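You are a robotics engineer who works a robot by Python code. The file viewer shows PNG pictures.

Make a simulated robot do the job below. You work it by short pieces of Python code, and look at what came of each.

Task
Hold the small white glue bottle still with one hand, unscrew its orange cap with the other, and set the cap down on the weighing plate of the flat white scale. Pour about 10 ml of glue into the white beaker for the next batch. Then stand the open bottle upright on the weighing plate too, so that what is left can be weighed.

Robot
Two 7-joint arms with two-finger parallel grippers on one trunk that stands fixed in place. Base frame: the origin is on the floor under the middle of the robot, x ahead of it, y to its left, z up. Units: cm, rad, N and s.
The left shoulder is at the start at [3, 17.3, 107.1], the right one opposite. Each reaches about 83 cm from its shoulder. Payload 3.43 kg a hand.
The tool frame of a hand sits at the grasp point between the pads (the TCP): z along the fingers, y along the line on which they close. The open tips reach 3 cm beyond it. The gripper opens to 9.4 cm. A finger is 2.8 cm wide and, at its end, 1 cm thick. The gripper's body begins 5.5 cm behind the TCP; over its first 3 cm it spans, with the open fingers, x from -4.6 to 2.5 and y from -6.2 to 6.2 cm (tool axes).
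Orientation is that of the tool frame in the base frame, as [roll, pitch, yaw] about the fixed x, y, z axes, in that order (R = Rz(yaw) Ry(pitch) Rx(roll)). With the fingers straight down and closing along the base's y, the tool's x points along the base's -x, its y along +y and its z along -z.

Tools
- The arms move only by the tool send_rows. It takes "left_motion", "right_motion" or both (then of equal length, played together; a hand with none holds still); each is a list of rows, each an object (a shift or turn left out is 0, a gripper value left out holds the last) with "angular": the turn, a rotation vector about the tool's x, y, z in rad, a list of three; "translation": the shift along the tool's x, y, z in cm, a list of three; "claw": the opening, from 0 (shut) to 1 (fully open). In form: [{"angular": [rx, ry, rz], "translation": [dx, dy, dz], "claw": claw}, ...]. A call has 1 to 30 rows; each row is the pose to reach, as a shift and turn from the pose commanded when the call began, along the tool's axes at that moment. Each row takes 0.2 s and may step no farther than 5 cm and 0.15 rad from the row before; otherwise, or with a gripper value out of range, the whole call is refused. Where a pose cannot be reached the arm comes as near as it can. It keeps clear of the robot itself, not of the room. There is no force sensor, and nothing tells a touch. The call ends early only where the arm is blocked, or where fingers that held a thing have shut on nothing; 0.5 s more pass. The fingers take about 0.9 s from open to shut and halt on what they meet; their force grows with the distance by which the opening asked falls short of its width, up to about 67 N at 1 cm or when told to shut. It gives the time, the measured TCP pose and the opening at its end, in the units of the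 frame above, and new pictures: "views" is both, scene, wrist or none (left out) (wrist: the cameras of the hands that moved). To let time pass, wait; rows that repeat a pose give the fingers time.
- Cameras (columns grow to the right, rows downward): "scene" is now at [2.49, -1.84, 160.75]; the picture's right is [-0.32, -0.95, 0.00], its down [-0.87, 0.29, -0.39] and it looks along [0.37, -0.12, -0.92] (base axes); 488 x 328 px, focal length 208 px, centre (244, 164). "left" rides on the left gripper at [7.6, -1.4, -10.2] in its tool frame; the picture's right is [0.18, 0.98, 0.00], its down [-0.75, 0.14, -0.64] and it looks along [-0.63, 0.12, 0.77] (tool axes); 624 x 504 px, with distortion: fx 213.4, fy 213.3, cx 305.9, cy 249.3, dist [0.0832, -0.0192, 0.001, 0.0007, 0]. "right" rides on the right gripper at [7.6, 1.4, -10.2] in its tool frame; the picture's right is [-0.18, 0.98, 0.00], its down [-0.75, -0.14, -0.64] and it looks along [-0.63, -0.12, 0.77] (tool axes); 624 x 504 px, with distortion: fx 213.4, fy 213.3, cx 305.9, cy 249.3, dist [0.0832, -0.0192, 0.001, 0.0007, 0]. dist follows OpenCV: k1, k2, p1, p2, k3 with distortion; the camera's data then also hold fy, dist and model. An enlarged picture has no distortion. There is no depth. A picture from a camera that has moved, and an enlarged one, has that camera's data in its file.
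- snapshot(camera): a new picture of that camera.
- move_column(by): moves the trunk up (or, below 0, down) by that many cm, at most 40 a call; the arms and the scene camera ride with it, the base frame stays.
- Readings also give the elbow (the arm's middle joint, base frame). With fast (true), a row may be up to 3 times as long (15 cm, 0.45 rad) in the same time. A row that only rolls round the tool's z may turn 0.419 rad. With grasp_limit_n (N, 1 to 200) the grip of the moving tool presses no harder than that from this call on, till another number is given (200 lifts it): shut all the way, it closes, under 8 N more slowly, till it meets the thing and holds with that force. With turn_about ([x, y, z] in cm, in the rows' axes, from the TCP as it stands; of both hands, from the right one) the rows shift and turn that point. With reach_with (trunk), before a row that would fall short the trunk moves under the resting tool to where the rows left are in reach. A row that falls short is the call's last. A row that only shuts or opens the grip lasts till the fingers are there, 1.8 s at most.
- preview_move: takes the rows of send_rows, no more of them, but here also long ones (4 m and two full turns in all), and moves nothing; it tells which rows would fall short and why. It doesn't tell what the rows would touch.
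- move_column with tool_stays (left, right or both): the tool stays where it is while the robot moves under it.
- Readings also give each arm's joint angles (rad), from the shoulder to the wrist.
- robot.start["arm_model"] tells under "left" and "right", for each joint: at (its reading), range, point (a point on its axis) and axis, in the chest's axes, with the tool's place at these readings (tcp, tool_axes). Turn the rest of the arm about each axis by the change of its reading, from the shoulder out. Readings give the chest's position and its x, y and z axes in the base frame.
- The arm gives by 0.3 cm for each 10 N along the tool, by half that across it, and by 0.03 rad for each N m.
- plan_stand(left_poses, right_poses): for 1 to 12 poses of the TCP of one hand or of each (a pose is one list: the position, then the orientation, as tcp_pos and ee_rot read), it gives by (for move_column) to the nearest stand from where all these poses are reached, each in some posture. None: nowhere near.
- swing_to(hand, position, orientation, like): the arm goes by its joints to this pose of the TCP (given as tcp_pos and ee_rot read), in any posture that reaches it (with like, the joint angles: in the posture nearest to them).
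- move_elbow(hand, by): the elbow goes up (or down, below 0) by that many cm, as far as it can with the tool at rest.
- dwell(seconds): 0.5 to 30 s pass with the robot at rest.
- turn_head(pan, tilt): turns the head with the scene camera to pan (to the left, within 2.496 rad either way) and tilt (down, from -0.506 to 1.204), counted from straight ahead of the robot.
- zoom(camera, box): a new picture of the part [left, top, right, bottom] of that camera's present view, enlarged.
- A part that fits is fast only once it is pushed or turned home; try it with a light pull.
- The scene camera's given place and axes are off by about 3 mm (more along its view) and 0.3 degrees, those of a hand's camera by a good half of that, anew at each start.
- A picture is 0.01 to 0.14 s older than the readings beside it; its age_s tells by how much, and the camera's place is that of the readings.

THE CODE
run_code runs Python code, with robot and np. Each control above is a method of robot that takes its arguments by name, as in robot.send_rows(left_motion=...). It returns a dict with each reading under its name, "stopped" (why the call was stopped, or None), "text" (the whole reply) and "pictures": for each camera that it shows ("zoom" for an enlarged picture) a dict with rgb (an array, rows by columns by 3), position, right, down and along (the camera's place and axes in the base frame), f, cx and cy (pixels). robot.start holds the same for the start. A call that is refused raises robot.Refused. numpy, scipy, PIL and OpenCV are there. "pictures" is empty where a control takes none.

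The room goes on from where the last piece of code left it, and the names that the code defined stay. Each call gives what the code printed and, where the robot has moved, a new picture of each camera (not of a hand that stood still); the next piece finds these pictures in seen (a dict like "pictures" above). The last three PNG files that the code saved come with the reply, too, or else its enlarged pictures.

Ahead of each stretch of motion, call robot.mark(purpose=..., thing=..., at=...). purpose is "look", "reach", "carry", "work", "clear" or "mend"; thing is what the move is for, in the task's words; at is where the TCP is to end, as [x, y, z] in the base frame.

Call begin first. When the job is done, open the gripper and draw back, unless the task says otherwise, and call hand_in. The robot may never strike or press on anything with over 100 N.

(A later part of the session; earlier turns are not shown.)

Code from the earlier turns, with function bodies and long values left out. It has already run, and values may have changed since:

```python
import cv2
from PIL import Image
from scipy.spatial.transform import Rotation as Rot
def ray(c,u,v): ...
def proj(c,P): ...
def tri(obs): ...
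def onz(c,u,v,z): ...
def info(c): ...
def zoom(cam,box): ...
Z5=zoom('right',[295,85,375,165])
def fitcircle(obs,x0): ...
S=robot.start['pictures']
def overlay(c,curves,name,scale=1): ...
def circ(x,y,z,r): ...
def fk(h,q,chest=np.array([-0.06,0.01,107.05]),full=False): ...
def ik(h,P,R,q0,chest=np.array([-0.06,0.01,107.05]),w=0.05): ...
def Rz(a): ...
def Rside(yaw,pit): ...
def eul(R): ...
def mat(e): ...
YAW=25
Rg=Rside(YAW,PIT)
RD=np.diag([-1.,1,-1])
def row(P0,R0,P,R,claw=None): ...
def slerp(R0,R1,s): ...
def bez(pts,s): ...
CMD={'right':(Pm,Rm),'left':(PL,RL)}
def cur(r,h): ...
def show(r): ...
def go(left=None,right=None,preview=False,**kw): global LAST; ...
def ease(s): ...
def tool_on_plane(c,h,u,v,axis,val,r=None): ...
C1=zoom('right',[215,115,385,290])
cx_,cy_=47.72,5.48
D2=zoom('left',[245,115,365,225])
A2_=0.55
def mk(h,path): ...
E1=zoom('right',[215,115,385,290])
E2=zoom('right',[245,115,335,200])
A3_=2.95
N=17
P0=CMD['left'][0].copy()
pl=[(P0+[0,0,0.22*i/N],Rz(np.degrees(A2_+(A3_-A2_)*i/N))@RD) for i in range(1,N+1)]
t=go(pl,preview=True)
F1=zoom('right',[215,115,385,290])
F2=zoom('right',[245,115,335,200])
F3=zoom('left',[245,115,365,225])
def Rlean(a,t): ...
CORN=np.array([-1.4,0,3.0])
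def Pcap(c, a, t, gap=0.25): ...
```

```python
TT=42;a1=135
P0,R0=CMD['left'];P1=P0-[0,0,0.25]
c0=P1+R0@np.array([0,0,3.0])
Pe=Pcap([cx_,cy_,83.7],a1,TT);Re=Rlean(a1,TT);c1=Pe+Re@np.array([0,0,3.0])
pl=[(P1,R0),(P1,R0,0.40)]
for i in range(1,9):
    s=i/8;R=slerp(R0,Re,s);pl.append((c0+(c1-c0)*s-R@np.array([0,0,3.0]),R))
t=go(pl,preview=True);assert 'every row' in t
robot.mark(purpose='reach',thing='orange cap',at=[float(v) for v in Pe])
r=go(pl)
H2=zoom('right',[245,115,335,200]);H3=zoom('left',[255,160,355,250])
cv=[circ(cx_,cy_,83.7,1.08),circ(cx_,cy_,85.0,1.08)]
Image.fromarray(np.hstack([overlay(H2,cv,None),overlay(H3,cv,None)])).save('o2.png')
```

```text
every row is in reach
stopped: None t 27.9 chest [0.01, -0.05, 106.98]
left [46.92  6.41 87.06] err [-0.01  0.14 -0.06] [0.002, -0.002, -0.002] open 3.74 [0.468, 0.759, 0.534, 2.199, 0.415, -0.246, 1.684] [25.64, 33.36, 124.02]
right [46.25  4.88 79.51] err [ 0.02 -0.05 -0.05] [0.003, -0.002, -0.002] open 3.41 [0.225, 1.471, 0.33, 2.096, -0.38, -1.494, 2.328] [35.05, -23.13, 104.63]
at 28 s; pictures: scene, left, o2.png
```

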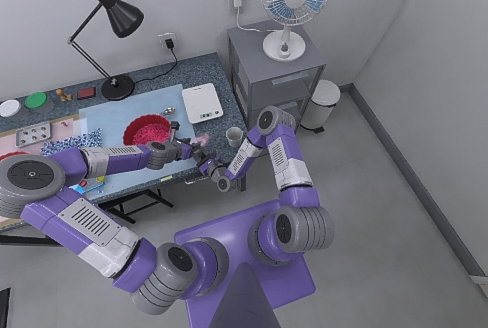

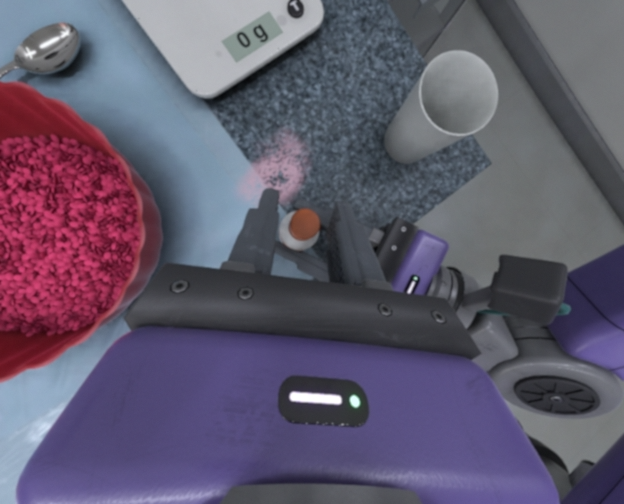

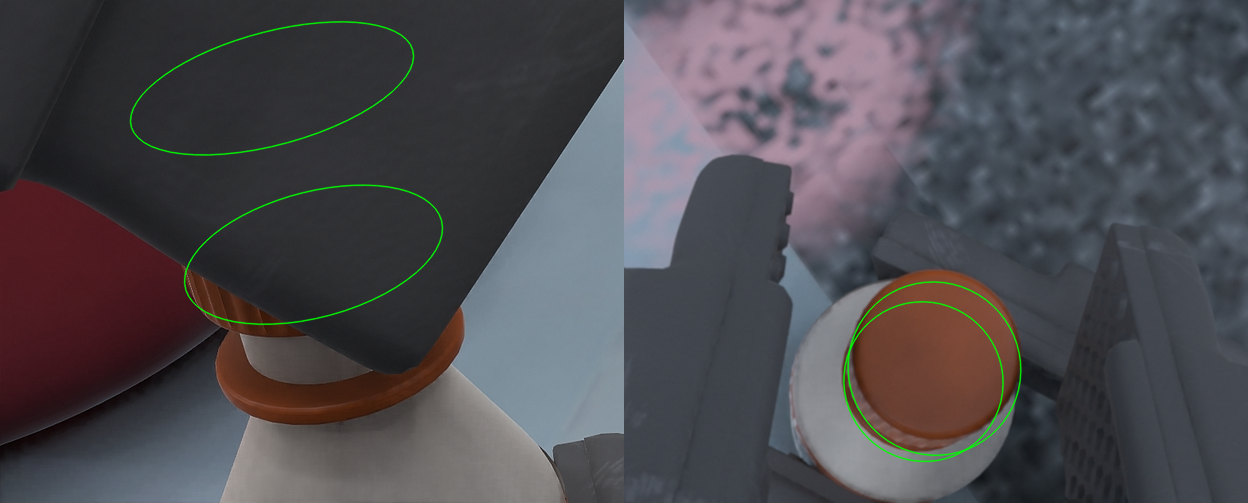

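```python
cc=np.array([cx_+0.08,cy_-0.17,83.6])
Pe2=Pcap(cc,a1,TT)
robot.mark(purpose='reach',thing='orange cap',at=[float(v) for v in Pe2])
r=go([(Pe2,Re,0.34),(Pe2,Re,0.0)],grasp_limit_n=18)
PCAP0=cur(r,'left')
assert 1.8<r['left_opening']<2.3
pl=[]
for dz,a in((0.05,139),(0.15,143),(0.35,146),(0.65,148)):
    pl.append((Pcap(cc+[0,0,dz],a,TT),Rlean(a,TT)))
robot.mark(purpose='work',thing='orange cap',at=[float(v) for v in pl[-1][0]])
r=go(pl)
I2=zoom('right',[235,100,345,200]);I3=zoom('left',[255,160,355,250])
Image.fromarray(np.hstack([I2['rgb'],I3['rgb']])).save('o2.png')
```

```text
stopped: None t 29.5 chest [0.01, -0.03, 106.98]
left [47.    6.2  86.98] err [-0.01  0.1  -0.04] [0.003, -0.005, 0.0] open 2.08 [0.468, 0.766, 0.536, 2.197, 0.414, -0.251, 1.684] [25.65, 33.58, 123.59]
right [46.25  4.89 79.5 ] err [ 0.02 -0.04 -0.06] [0.003, -0.002, -0.004] open 3.41 [0.225, 1.471, 0.33, 2.096, -0.38, -1.494, 2.328] [35.05, -23.13, 104.63]
stopped: None t 30.6 chest [0.01, -0.04, 107.0]
left [46.85  6.07 87.53] err [-0.    0.17 -0.14] [0.003, 0.001, -0.003] open 2.08 [0.408, 0.759, 0.548, 2.269, 0.503, -0.483, 1.836] [25.92, 32.01, 124.23]
right [46.25  4.89 79.5 ] err [ 0.02 -0.04 -0.06] [0.003, -0.002, -0.002] open 3.41 [0.225, 1.471, 0.33, 2.094, -0.38, -1.494, 2.328] [35.05, -23.13, 104.63]
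at 31 s; pictures: scene, left, o2.png
```

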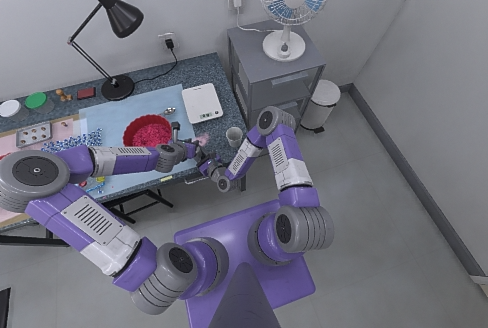

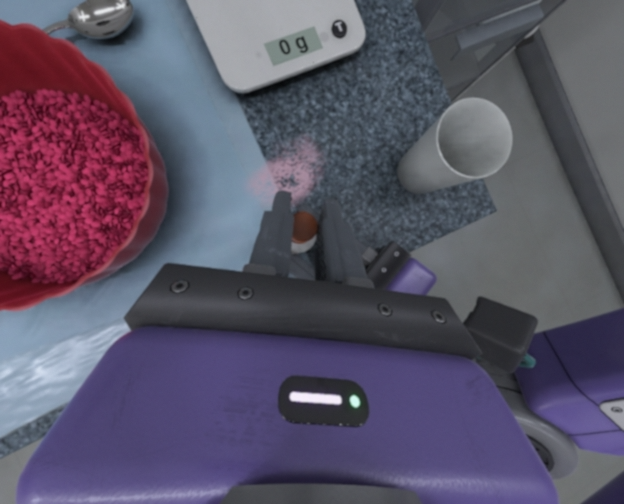

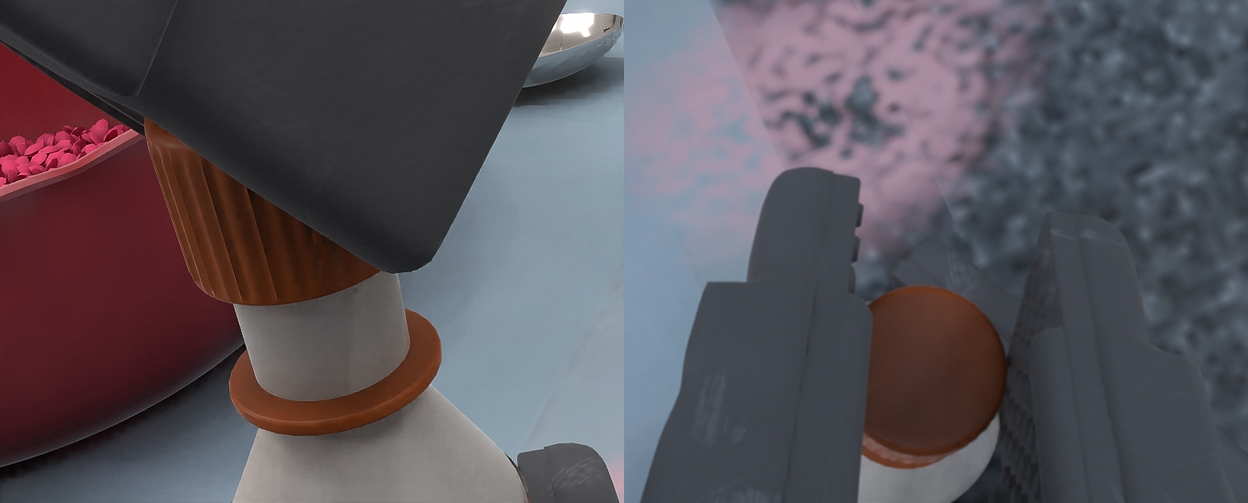

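```python
CT=np.array([74.8,1.0,76.75]);a2=160
pl=[(Pcap(cc+[0,0,dz],148,TT),Rlean(148,TT)) for dz in (1.3,2.2)]
N=15
for i in range(1,N+1):
    s=0.35*i/N+0.65*ease(i/N);a=148+(a2-148)*s
    pl.append((Pcap(bez([cc+[0,0,2.2],cc+[3,-.5,6.5],CT+[-1,0,11],CT+[0,0,0.6]],s),a,TT),Rlean(a,TT)))
t=go(pl+[(Pcap(CT-[0,0,.3],a2,TT),Rlean(a2,TT))],preview=True);assert 'every row' in t
robot.mark(purpose='carry',thing='orange cap',at=[float(v) for v in Pcap(CT,a2,TT)])
r=go(pl)
u,v=proj(robot.snapshot(camera='right')['pictures']['right'],CT+[0,0,1])[0];print(u,v)
J1=zoom('right',[int(u-45),int(v-30),int(u+65),int(v+58)]);J2=zoom('right',[235,100,345,200]);J3=zoom('left',[255,160,355,250])
overlay(J1,[circ(CT[0],CT[1],CT[2]+0.6,1.08),circ(CT[0],CT[1],CT[2],1.08)],'o1.png',2)
Image.fromarray(np.hstack([J2['rgb'],J3['rgb']])).save('o2.png')
```

```text
every row is in reach
stopped: None t 34.5 chest [0.01, -0.03, 107.0]
left [73.71  1.64 80.75] err [-0.04  0.26 -0.02] [0.0, -0.0, -0.002] open 2.08 [-0.377, 1.527, -0.737, 0.798, 1.14, 0.382, 2.253] [33.87, 8.02, 109.05]
right [46.25  4.89 79.5 ] err [ 0.02 -0.04 -0.06] [0.003, -0.002, -0.002] open 3.41 [0.225, 1.471, 0.33, 2.096, -0.38, -1.494, 2.327] [35.05, -23.13, 104.63]
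425.36582898399433 87.37339799931272
at 34 s; pictures: scene, left, o1.png, o2.png
```

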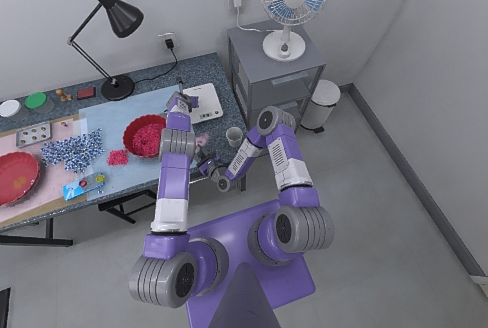

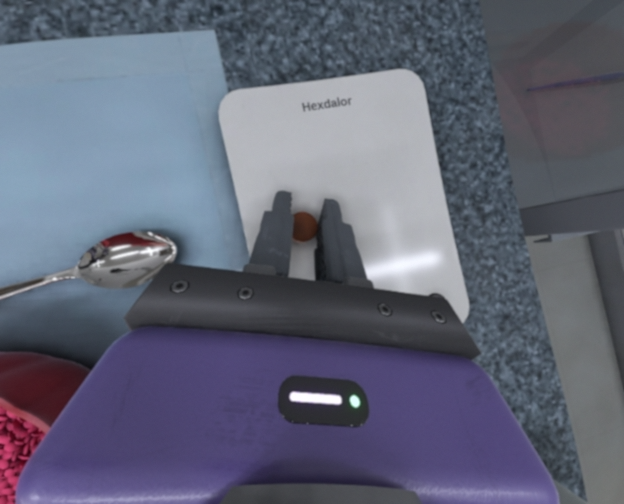

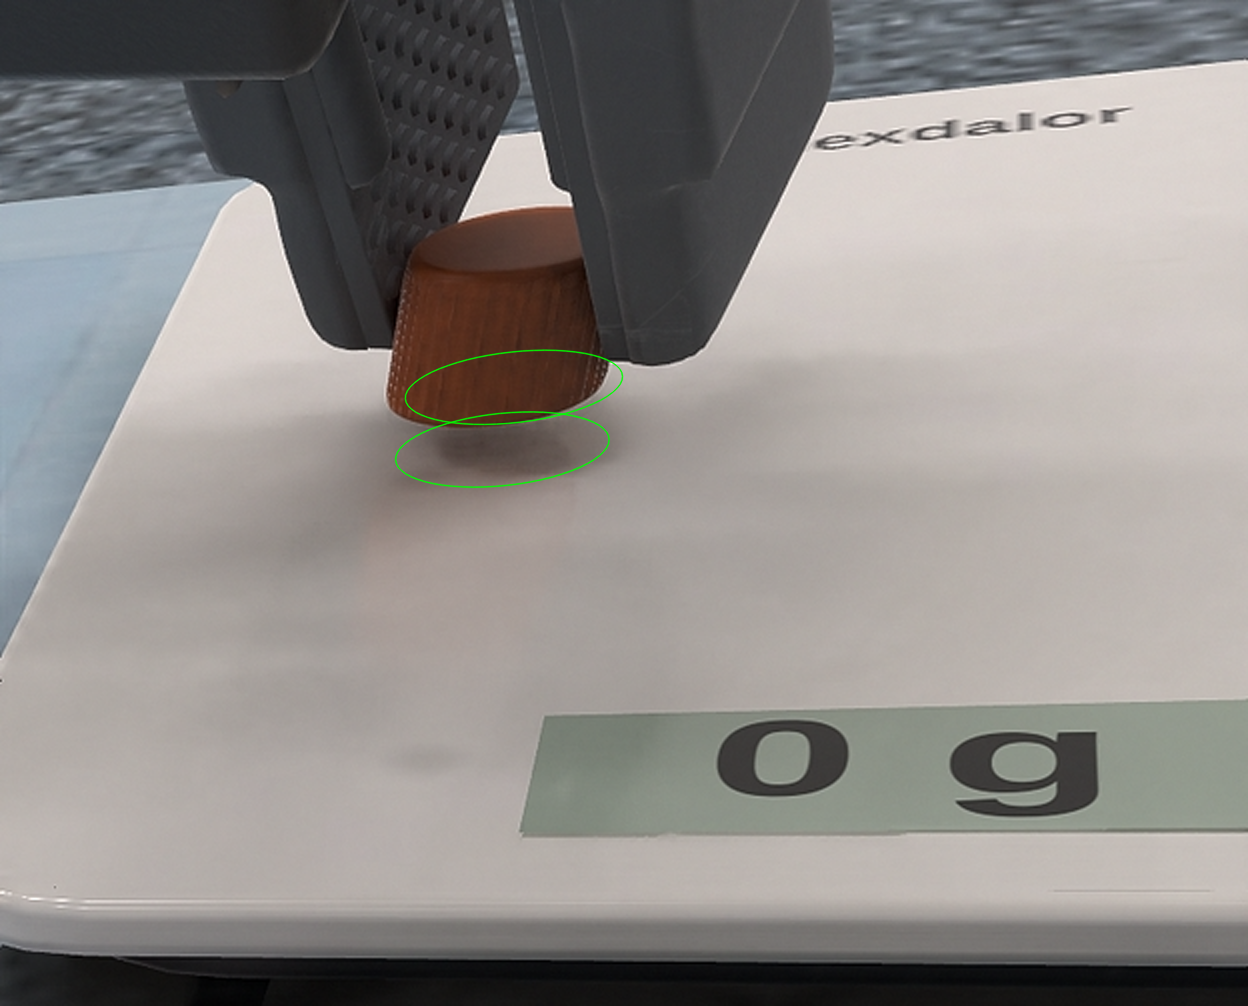

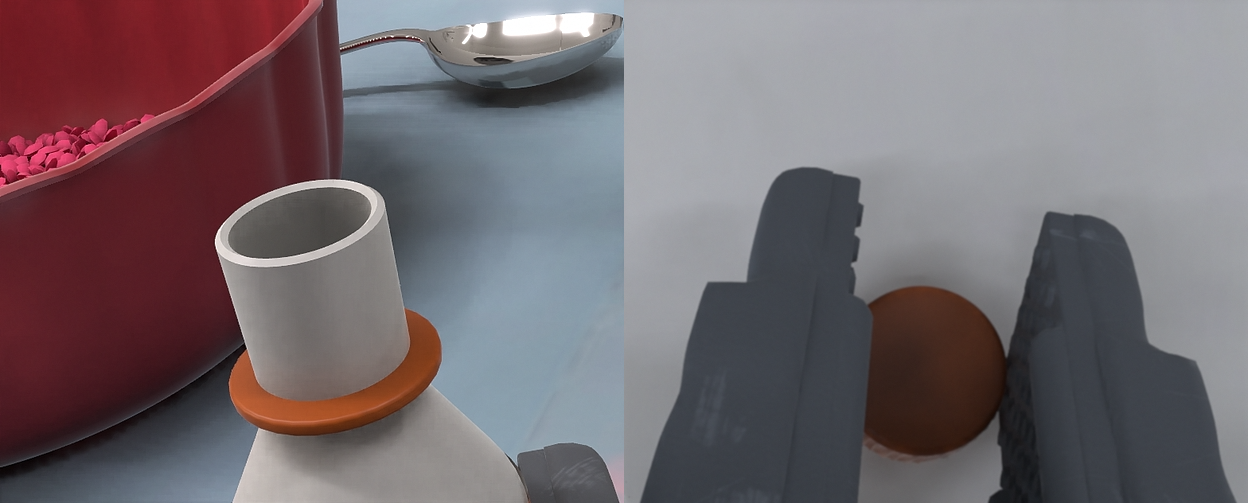

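```python
Ra=Rlean(a2,TT)
r=go([(Pcap(CT+[0,0,dz],a2,TT),Ra) for dz in (0.3,0.1,0.03)])
J1=zoom('right',[int(u-45),int(v-30),int(u+85),int(v+58)])
overlay(J1,[circ(CT[0],CT[1],CT[2],1.08)],'o1.png',2)
# bottle profile in the right camera
a=overlay(J2,[circ(47.74,5.46,84.55,0.8),circ(47.74,5.46,84.55,0.67),circ(47.74,5.46,83.0,0.8)],None)
b=overlay(C1,[circ(47.74,5.46,z_,r_) for z_,r_ in((82.6,.85),(81.8,1.38),(81,1.73),(78,1.76),(75.2,1.72))],None)
Image.fromarray(np.hstack([a,b])).save('o2.png')
```

```text
stopped: None t 35.3 chest [-0.01, -0.03, 107.0]
left [73.69  1.56 80.24] err [-0.06  0.18  0.04] [0.0, -0.002, -0.001] open 2.08 [-0.368, 1.541, -0.735, 0.784, 1.14, 0.377, 2.253] [34.13, 7.84, 108.71]
right [46.24  4.89 79.5 ] err [ 0.01 -0.04 -0.06] [0.003, -0.002, -0.004] open 3.41 [0.225, 1.471, 0.33, 2.094, -0.38, -1.492, 2.328] [35.05, -23.13, 104.63]
at 35 s; pictures: scene, left, o1.png, o2.png
```

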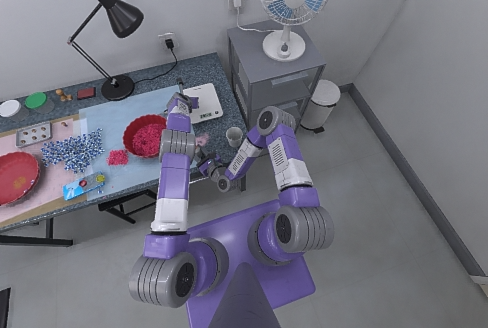

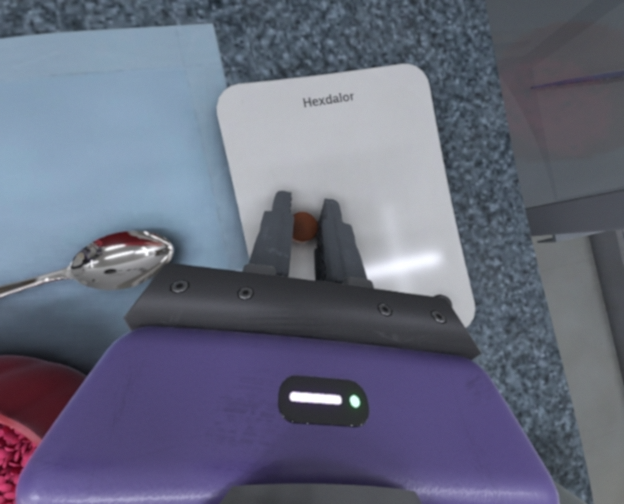

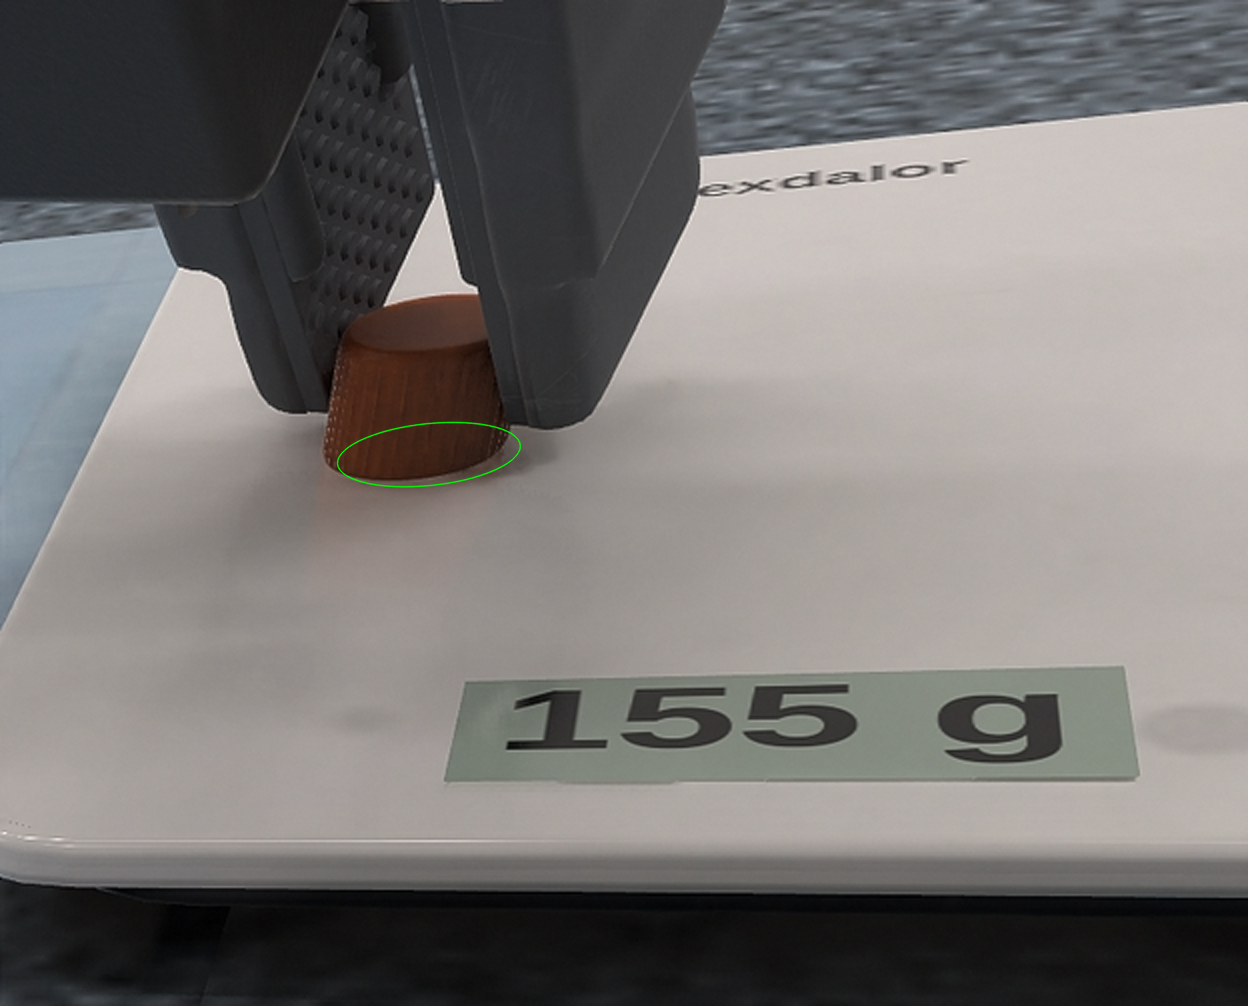

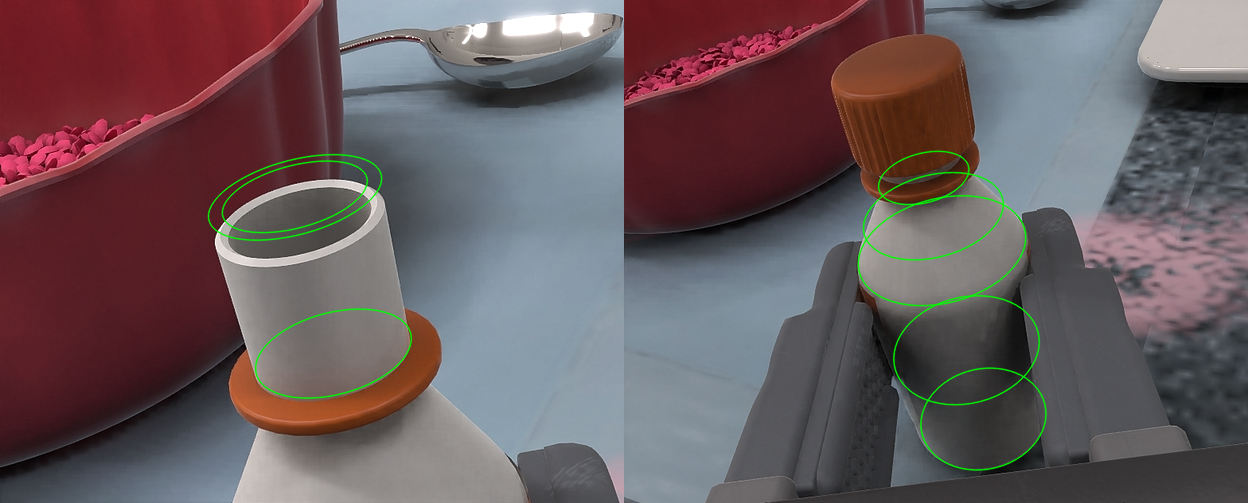

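```python
BK=np.array([48.84,-12.47,82.4])
B0=np.array([47.74,5.46,75.05]);RB0=Rz(YAW)
Pm_,Rm_=np.array([46.25,4.89,79.5]),Rg
tB=RB0.T@(Pm_-B0);RtB=RB0.T@Rg
LIP=np.array([0,0.75,9.25])
def Rbot(yaw,tilt): return Rz(yaw)@Rot.from_euler('x',-tilt,degrees=True).as_matrix()
def tool_from_lip(L,yaw,tilt):
    Rb=Rbot(yaw,tilt);return np.array(L)+Rb@(tB-LIP),Rb@RtB
def tool_from_base(B,yaw):
    Rb=Rbot(yaw,0);return np.array(B)+Rb@tB,Rb@RtB
g=np.mgrid[-1.7:1.7:.04,-1.7:1.7:.04,0.15:9.25:.04].reshape(3,-1).T
g=g[np.hypot(g[:,0],g[:,1])<np.interp(g[:,2],[0,5.9,7.55,9.25],[1.65,1.65,.68,.68])]
def keep(t):
    up=Rbot(0,t)[2];return ((g-[0,.68,9.25])@up<0).sum()*.04**3
# outer points of bottle, fingers and body in the bottle frame
pts=[circ(0,0,z_,np.interp(z_,[0,5.9,7.55,7.9,8,9.25],[1.78,1.78,1.08,1.08,.8,.8])) for z_ in np.arange(0,9.3,.25)]
f=np.array([[x,s*(1.7+(1.0 if z_>1.2 else 1.8 if z_>-4 else 2.3)),z_] for x in np.linspace(-1.4,1.4,8) for s in(-1,1) for z_ in np.arange(-5.5,3.01,.25)]+[[x,s*6.0,z_] for x in np.linspace(-4.6,2.5,10) for s in(-1,-.5,.5,1) for z_ in (-5.5,-8,-12)])
OUT=np.vstack(pts+[f@RtB.T+tB])
PY=20
def lip_at(h): return BK+Rz(PY)@np.array([0,-0.8,h])
def clear(t,h):
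    W=(OUT-LIP)@Rbot(PY,t).T+lip_at(h)-BK;r_=np.hypot(W[:,0],W[:,1])
    return np.hypot(np.maximum(r_-3.6,0),np.maximum(W[:,2],0)).min(),(W[:,2].min()+82.4)
for t in range(30,111,5):
    h=next(h for h in np.arange(1,12,.1) if clear(t,h)[0]>0.9)
    print(t,round(keep(t),1),round(h,1),np.round(clear(t,h),1))
def camat(h,P,R):
    s=1 if h=='right' else -1
    return dict(position=P+R@np.array([7.6,1.4*s,-10.2]),right=R@np.array([-.184*s,.983,0]),down=R@np.array([-.753,-.141*s,-.643]),along=R@np.array([-.632,-.118*s,.766]),f=213.4,cx=305.9,cy=249.3,dist=S['left']['dist'])
for PW,a in (([52.5,-0.5,85.5],125),([53,-1,85.5],135),([53,-2,85],130)):
    c=camat('left',np.array(PW),Rlean(a,TT));print(c['position'],proj(c,[BK,BK-[0,0,7],BK-[0,2.7,7],BK+[0,3.5,0]]).round())
```

```text
30 58.7 8.8 [ 0.9 81.3]
35 58.6 7.8 [ 1.  80.3]
40 58.5 7.7 [ 1.  80.2]
45 58.3 7.5 [ 1.  80.2]
50 58.1 7.2 [ 1.  80.1]
55 57.8 6.6 [ 1.  79.8]
60 56.7 6.0 [ 1.  79.6]
65 54.8 5.5 [ 1.  79.5]
70 51.4 5.1 [ 1.  79.6]
75 45.5 4.7 [ 1.  79.8]
80 35.5 4.4 [ 1.  80.1]
85 24.3 3.9 [ 0.9 80.2]
90 13.4 3.3 [ 0.9 80.3]
95 4.5 1.5 [ 0.9 78.6]
100 0.7 1.2 [ 0.9 78.4]
105 0.0 1.0 [ 1.  78.3]
110 0.0 1.0 [ 1.  78.4]
[52.97  1.27 98.17] [[438. 163.]
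 [391. 190.]
 [407. 173.]
 [408. 195.]]
[53.16  0.82 98.17] [[448. 197.]
 [398. 214.]
 [416. 200.]
 [414. 224.]]
[53.32 -0.2  97.67] [[439. 191.]
 [391. 210.]
 [408. 194.]
 [406. 221.]]
at 35 s; pictures: none, as the robot has not moved
```

```python
PW=np.array([53,-1.0,86.0]);AW=130
P0,R0=CMD['left'];Pup=P0+np.array([-2,0.5,4.5])
Lend=lip_at(7.3);Bend=Lend-Rbot(PY,50)@LIP
dP=CMD['right'][0]-Pm_
N=20;pr=[];pl=[];mc=9
for i in range(1,N+1):
    s=0.3*i/N+0.7*ease(i/N)
    Bs=bez([B0,B0+[0,-0.5,13],[49,-9,87.5],Bend],s);t_=50*ease(np.clip((i/N-0.35)/0.65,0,1));Rb=Rbot(YAW+(PY-YAW)*s,t_)
    pr.append((Bs+Rb@tB+dP*(1-s),Rb@RtB))
    W=OUT@Rb.T+Bs-BK;mc=min(mc,np.hypot(np.maximum(np.hypot(W[:,0],W[:,1])-3.6,0),np.maximum(W[:,2],0)).min())
    pl.append((bez([Pup,Pup+[-5,1,6],PW+[3,0,5],PW],s),Rlean(a2+(AW-a2)*s,TT)))
print('clearance',mc,Bend);assert mc>0.9
robot.mark(purpose='clear',thing='orange cap',at=[float(v) for v in PW])
r=go([(P0,R0,0.42),(P0+[-0.1,0,1.0],R0),(P0+[-0.8,0.2,2.7],R0),(Pup,R0)])
K0=zoom('right',[int(u-45),int(v-30),int(u+85),int(v+58)])
t=go(pl+[pl[-1]]*3,pr+[tool_from_lip(lip_at(h),PY,t_) for t_,h in((70,5.2),(85,4),(100,3))],preview=True)
assert 'every row' in t
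robot.mark(purpose='carry',thing='glue bottle',at=[float(v) for v in pr[-1][0]])
r=go(pl,pr)
c=robot.snapshot(camera='left')['pictures']['left'];ub,vb=proj(c,BK-[0,0,4])[0];print(ub,vb)
BOX=[int(ub-55),int(vb-45),int(ub+55),int(vb+45)]
K1=zoom('left',BOX)
```

```text
clearance 1.07207330381457 [ 51.7  -20.33  84.33]
stopped: None t 37.0 chest [0.01, -0.03, 107.0]
left [71.59  2.01 84.81] err [-0.16  0.13  0.11] [-0.0, -0.004, 0.0] open 3.9 [-0.433, 1.339, -0.634, 1.059, 1.173, 0.309, 2.084] [32.94, 8.3, 115.48]
right [46.25  4.89 79.5 ] err [ 0.02 -0.04 -0.06] [0.003, -0.002, -0.002] open 3.41 [0.225, 1.471, 0.33, 2.096, -0.38, -1.494, 2.328] [35.05, -23.13, 104.63]
every row is in reach
stopped: None t 41.5 chest [0.01, -0.0, 106.95]
left [52.98 -0.93 85.99] err [-0.02  0.07 -0.01] [0.0, -0.002, 0.003] open 3.9 [0.237, 0.941, 0.464, 1.885, 0.942, -0.157, 1.185] [30.56, 27.96, 120.78]
right [ 48.95 -17.78  86.98] err [-0.07 -0.17 -0.12] [-0.002, -0.005, -0.001] open 3.41 [0.37, 0.984, -0.014, 2.3, -0.536, -1.524, 1.847] [29.77, -31.99, 117.38]
410.38769171796844 200.6185698733487
at 41 s; pictures: scene, right, left, 104_zoom.png, 108_zoom.png
```

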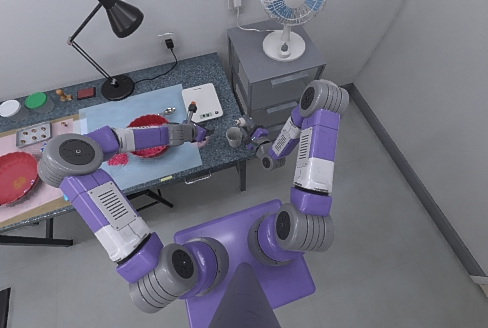

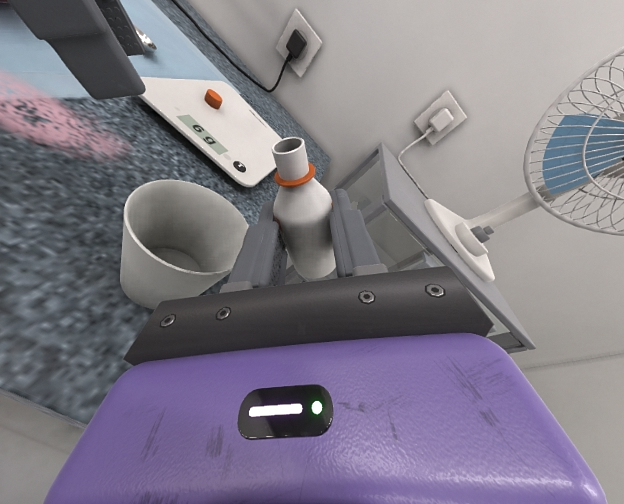

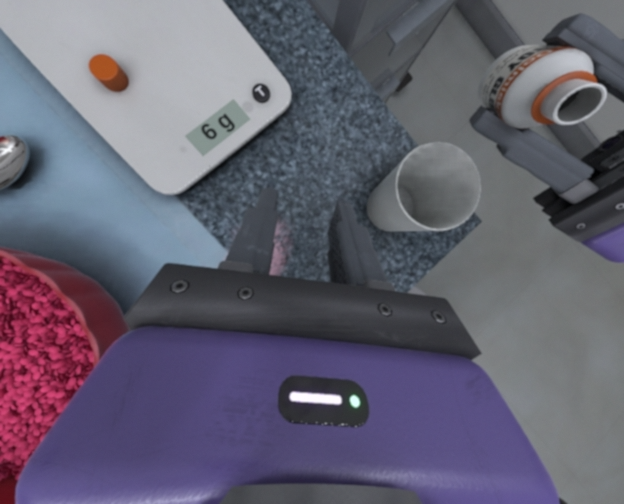

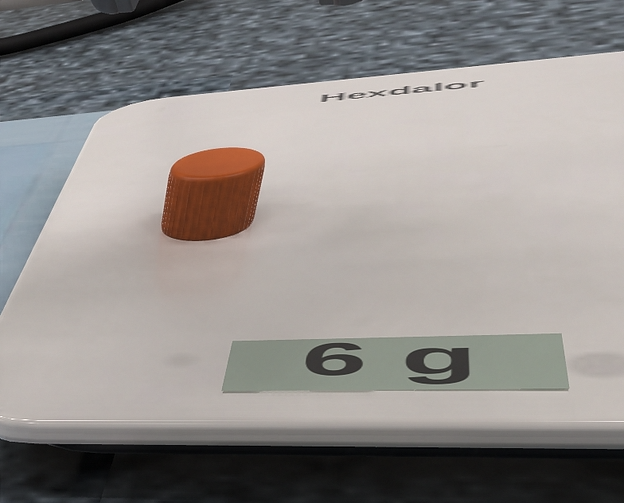

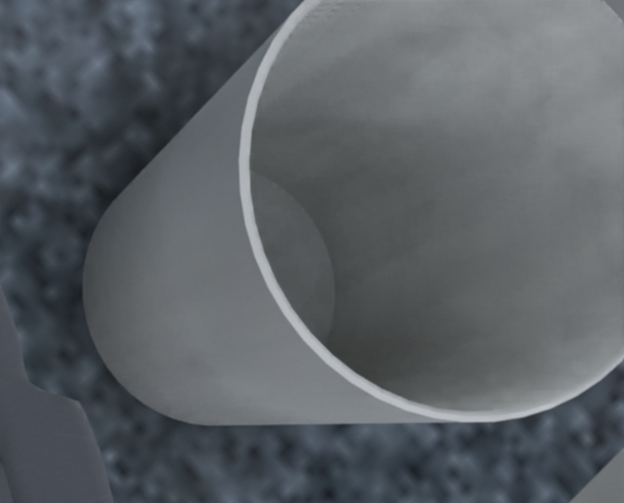

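```python
BOX=[385,135,490,237]
K2=zoom('left',BOX);BOXR=[110,125,320,300];K3=zoom('right',BOXR);BOXM=[520,65,624,150];K4=zoom('left',BOXM)
print('floor',fitcircle([(Z5,[(368,190),(330,108),(300,95),(189,200),(205,145),(350,253),(200,255)]),(K1,[(252,171),(300,203),(325,245),(335,295),(331,343)])],[48.8,-12.5,75.5,2.7]))
Pn,Rn=cur(LAST,'right');Rb=Rn@RtB.T;Bn=Pn-Rb@tB;Ln=Bn+Rb@LIP;print('lip',Ln)
cv=[circ(*BK,3.59),circ(BK[0],BK[1],75.3,2.7),np.array([Ln,[Ln[0],Ln[1],82.4]]),circ(0,0,9.25,.8)@Rb.T+Bn]
overlay(K2,cv,'o1.png',2);overlay(K3,cv,'o2.png',2);overlay(K4,cv,'o3.png')
```

```text
floor (array([ 48.97, -12.42,  75.  ,   2.66]), np.float64(0.05))
lip [ 49.04 -13.39  89.57]
at 41 s; pictures: o1.png, o2.png, o3.png
```

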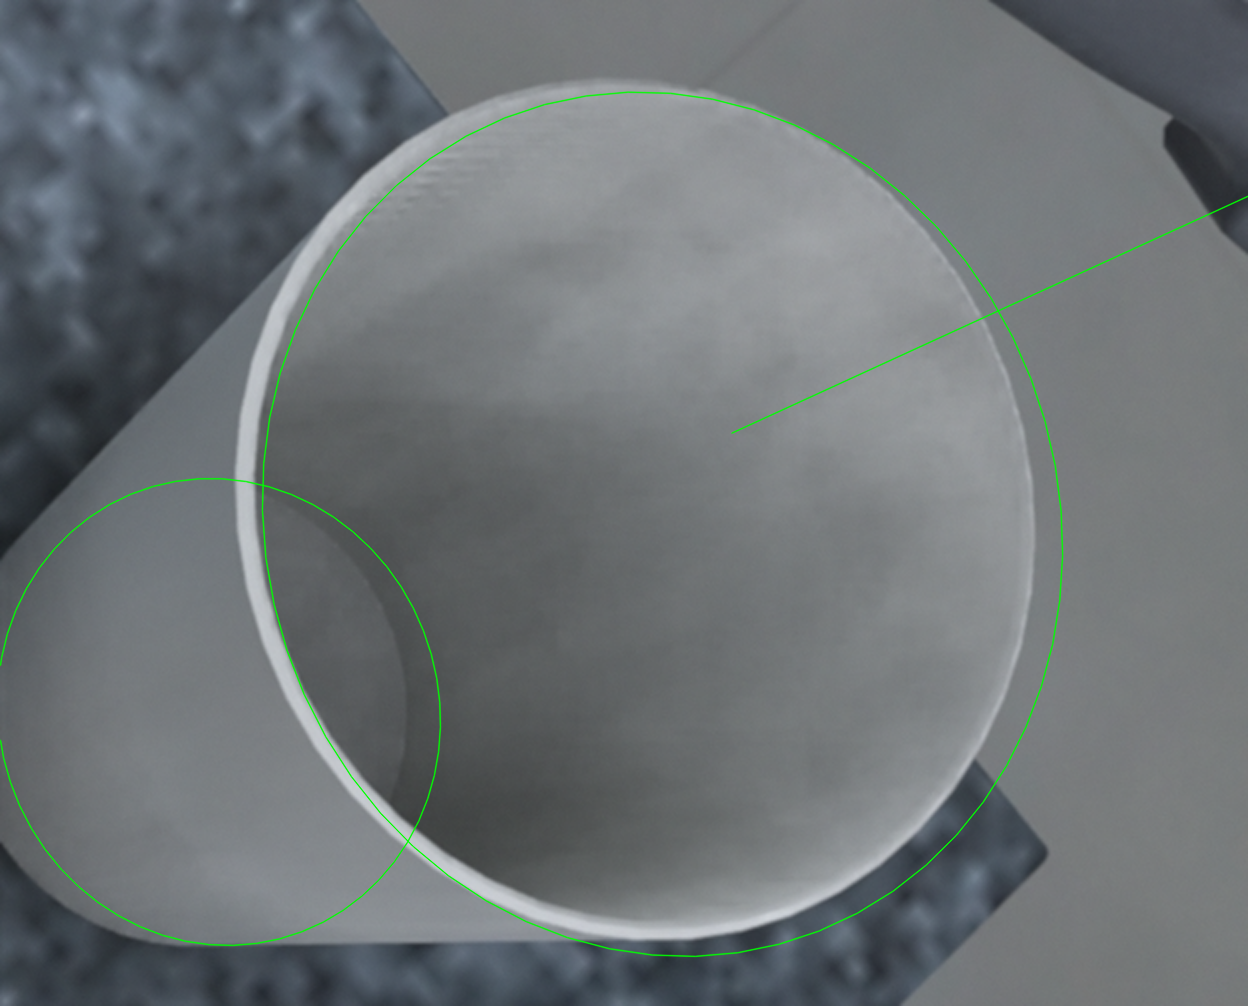

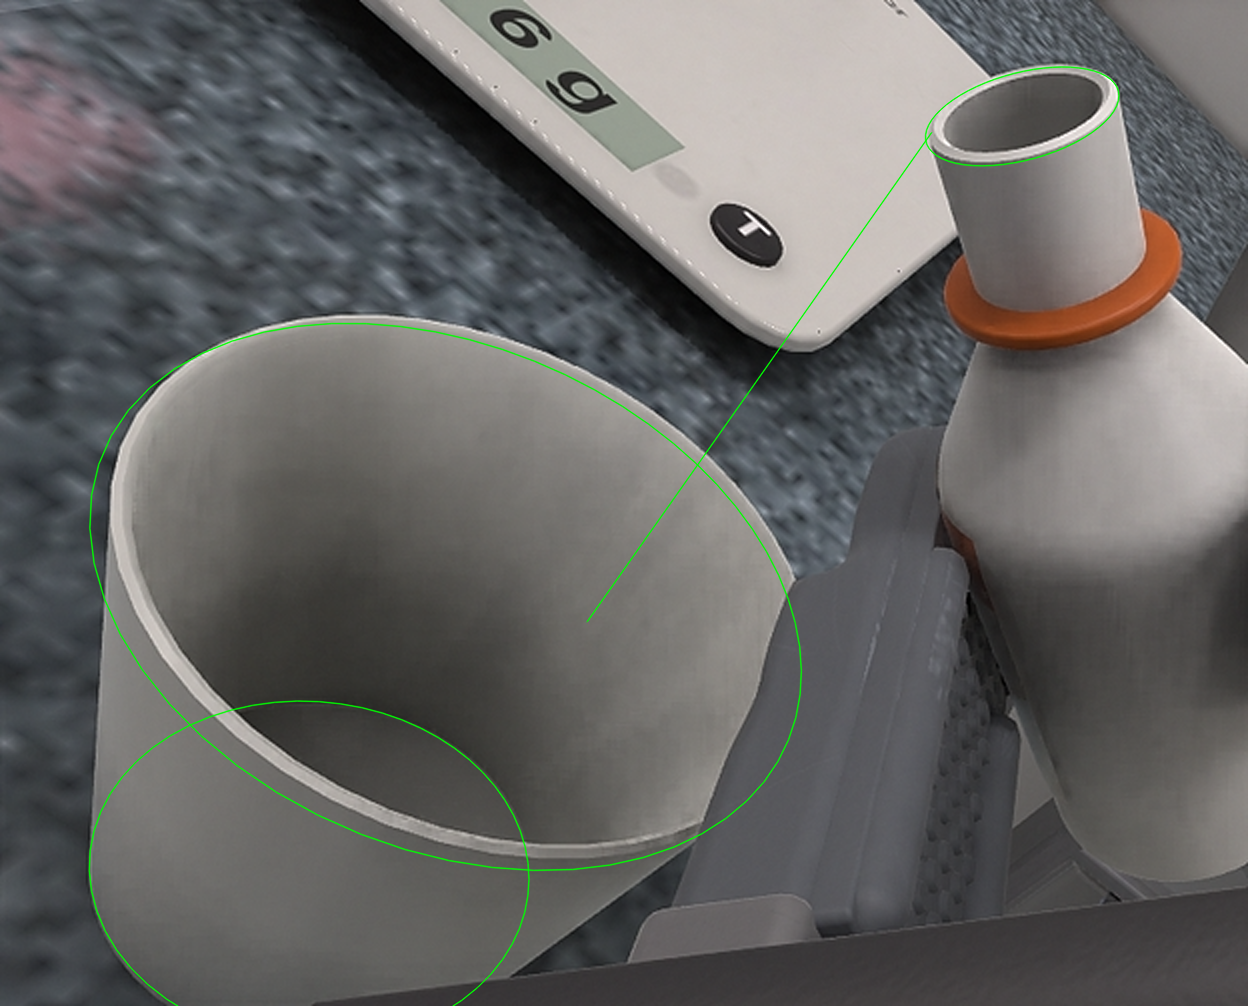

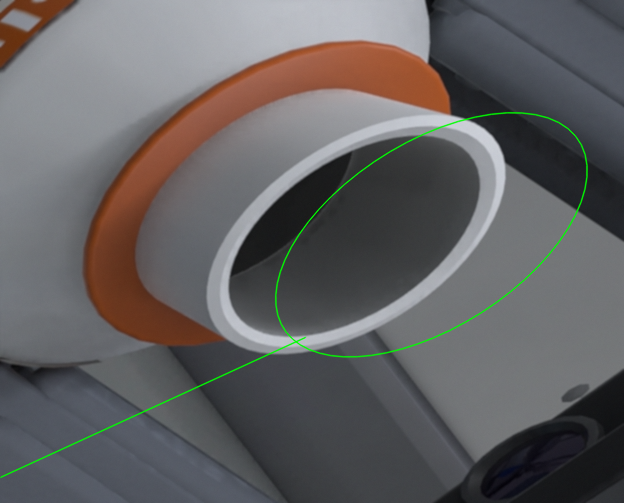

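```python
TILT=50
def hof(t): return float(np.interp(t,[50,60,70,80,85,90,95,110],[7.3,6.2,5.3,4.6,4.2,3.7,3.2,2.5]))
def tilt_to(t1,n):
    global TILT
    pr=[tool_from_lip(lip_at(hof(t_)),PY,t_) for t_ in np.linspace(TILT,t1,n+1)[1:]]
    r=go(right=pr);TILT=t1
    Pn,Rn=cur(r,'right');print('measured tilt',np.degrees(np.arccos((Rn@RtB.T)[2,2])).round(2))
    return r
HIST=[]
def look():
    Pn,Rn=cur(LAST,'right');Rb=Rn@RtB.T;M=Pn-Rb@tB+Rb@np.array([0,0,9.0])
    um,vm=proj(c,M)[0]
    a=zoom('left',BOX);b=zoom('right',BOXR);m=zoom('left',[int(min(um-60,520)),int(vm-42),int(min(um+44,624)),int(vm+42)])
    HIST.append((TILT,a,b,m))
    Image.fromarray(np.vstack([np.hstack([a['rgb'],m['rgb']]),np.hstack([K2['rgb'],b['rgb']])])).save('o1.png')
robot.mark(purpose='work',thing='glue bottle',at=[float(v) for v in tool_from_lip(lip_at(hof(80)),PY,80)[0]])
tilt_to(64,6);look()
```

```text
stopped: None t 43.2 chest [-0.04, 0.06, 107.28]
left [52.98 -0.95 86.  ] err [-0.02  0.05  0.  ] [0.0, -0.002, 0.003] open 3.9 [0.243, 0.946, 0.469, 1.883, 0.935, -0.162, 1.185] [30.46, 27.84, 120.65]
right [ 49.23 -18.06  86.71] err [0.04 0.02 0.  ] [-0.0, -0.0, 0.001] open 3.41 [0.309, 1.026, -0.084, 2.272, -0.511, -1.606, 1.655] [30.69, -30.56, 116.89]
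measured tilt 64.02
at 43 s; pictures: scene, right, o1.png
```

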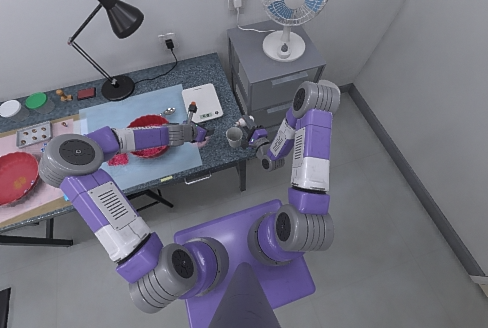

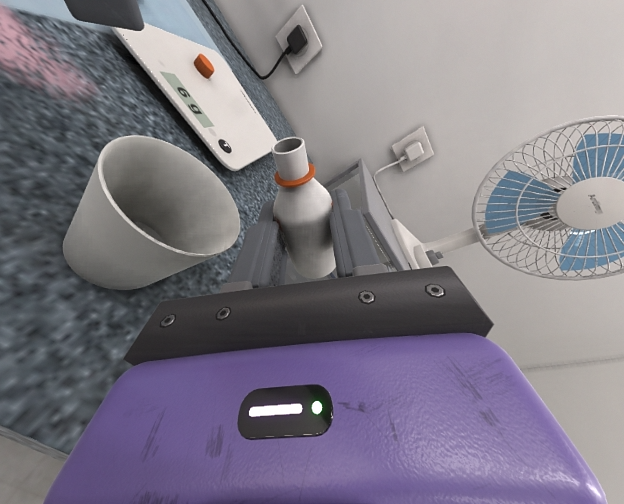

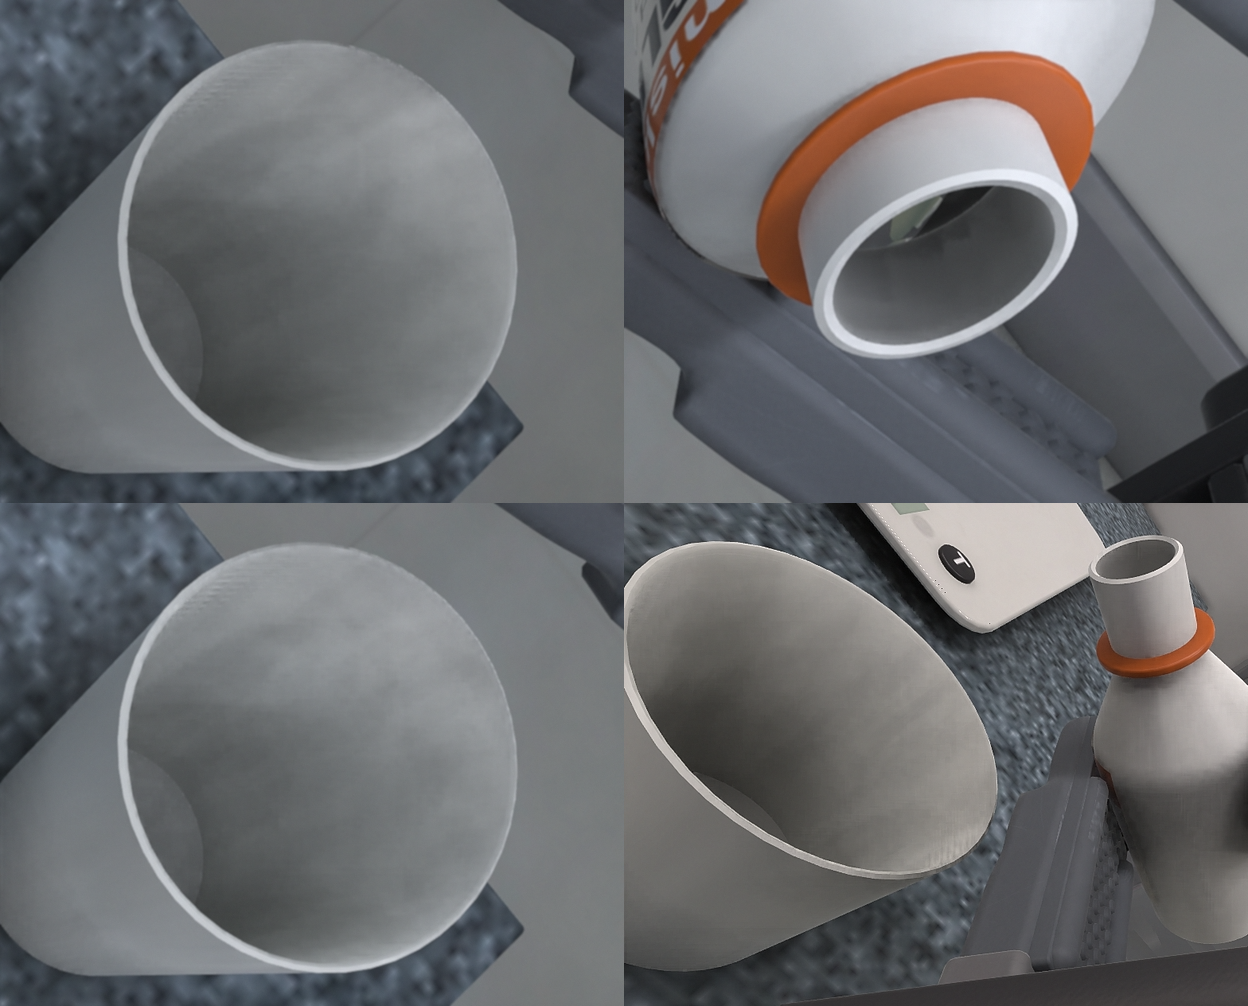

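```python
m=HIST[-1][3]
im=cv2.resize(m['rgb'][150:370,170:470],None,fx=4,fy=4,interpolation=cv2.INTER_CUBIC);Image.fromarray(np.clip(im*1.6,0,255).astype(np.uint8)).save('o1.png')
up=Rbot(0,64)[2]
for h in (2.4,2.6,2.7,2.8,3.0): print(h,((g@up)<h).sum()*.04**3)
print([(t,round(keep(t),1)) for t in range(72,92)])
```

```text
2.4 43.10809600000001
2.6 45.89721600000001
2.7 47.20460800000001
2.8 48.45913600000001
3.0 50.78963200000001
[(72, np.float64(49.5)), (73, np.float64(48.3)), (74, np.float64(47.0)), (75, np.float64(45.5)), (76, np.float64(43.8)), (77, np.float64(41.9)), (78, np.float64(39.8)), (79, np.float64(37.7)), (80, np.float64(35.5)), (81, np.float64(33.3)), (82, np.float64(31.1)), (83, np.float64(28.8)), (84, np.float64(26.5)), (85, np.float64(24.3)), (86, np.float64(22.0)), (87, np.float64(19.8)), (88, np.float64(17.6)), (89, np.float64(15.5)), (90, np.float64(13.4)), (91, np.float64(11.4))]
at 43 s; pictures: o1.png
```

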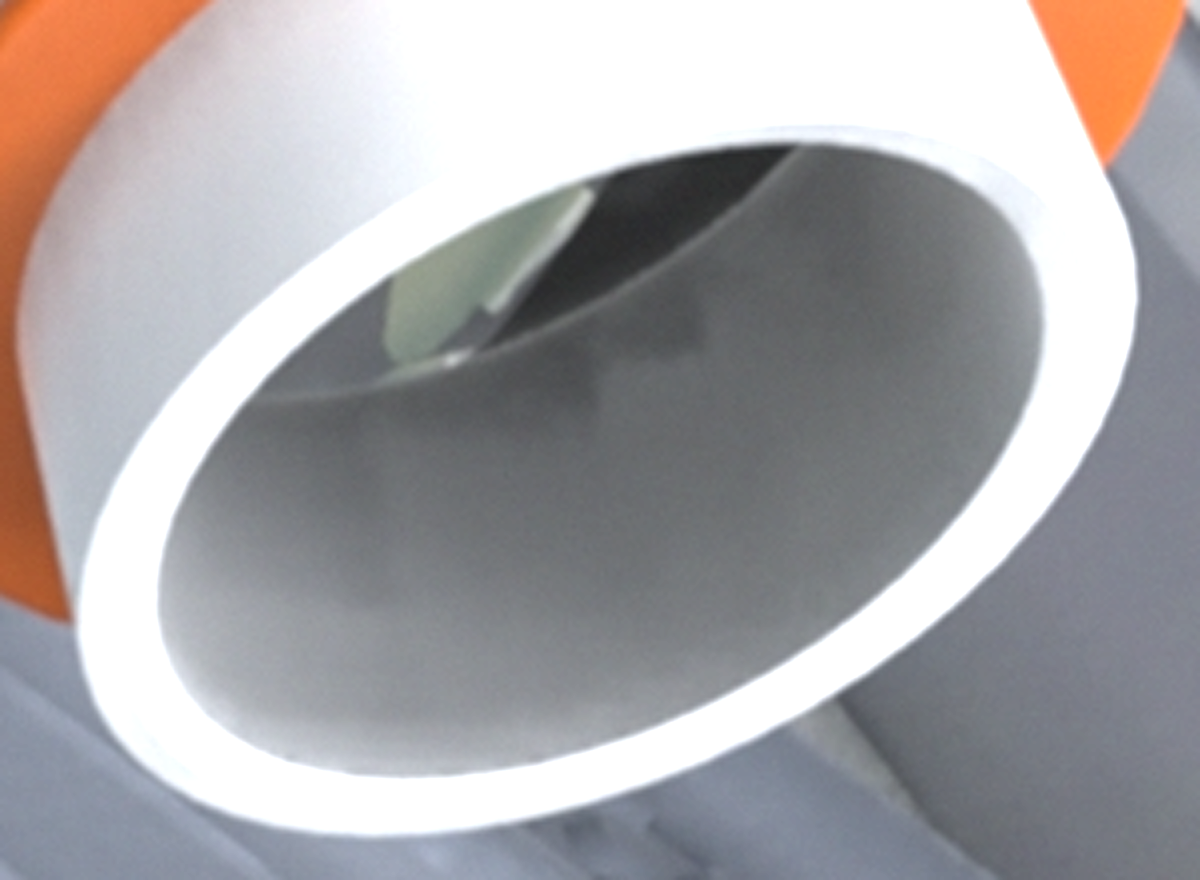

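```python
BOXR=[80,85,320,280]
tilt_to(73,5);look()
```

```text
stopped: None t 44.5 chest [-0.04, 0.08, 107.28]
left [52.98 -0.93 85.99] err [-0.02  0.07 -0.01] [0.0, -0.002, 0.005] open 3.9 [0.243, 0.946, 0.469, 1.883, 0.935, -0.162, 1.185] [30.46, 27.84, 120.65]
right [ 49.2  -18.17  86.82] err [-0.05  0.08  0.12] [0.002, 0.002, 0.001] open 3.41 [0.279, 1.044, -0.117, 2.264, -0.503, -1.649, 1.531] [31.44, -29.83, 116.98]
measured tilt 72.87
at 45 s; pictures: scene, right, o1.png
```

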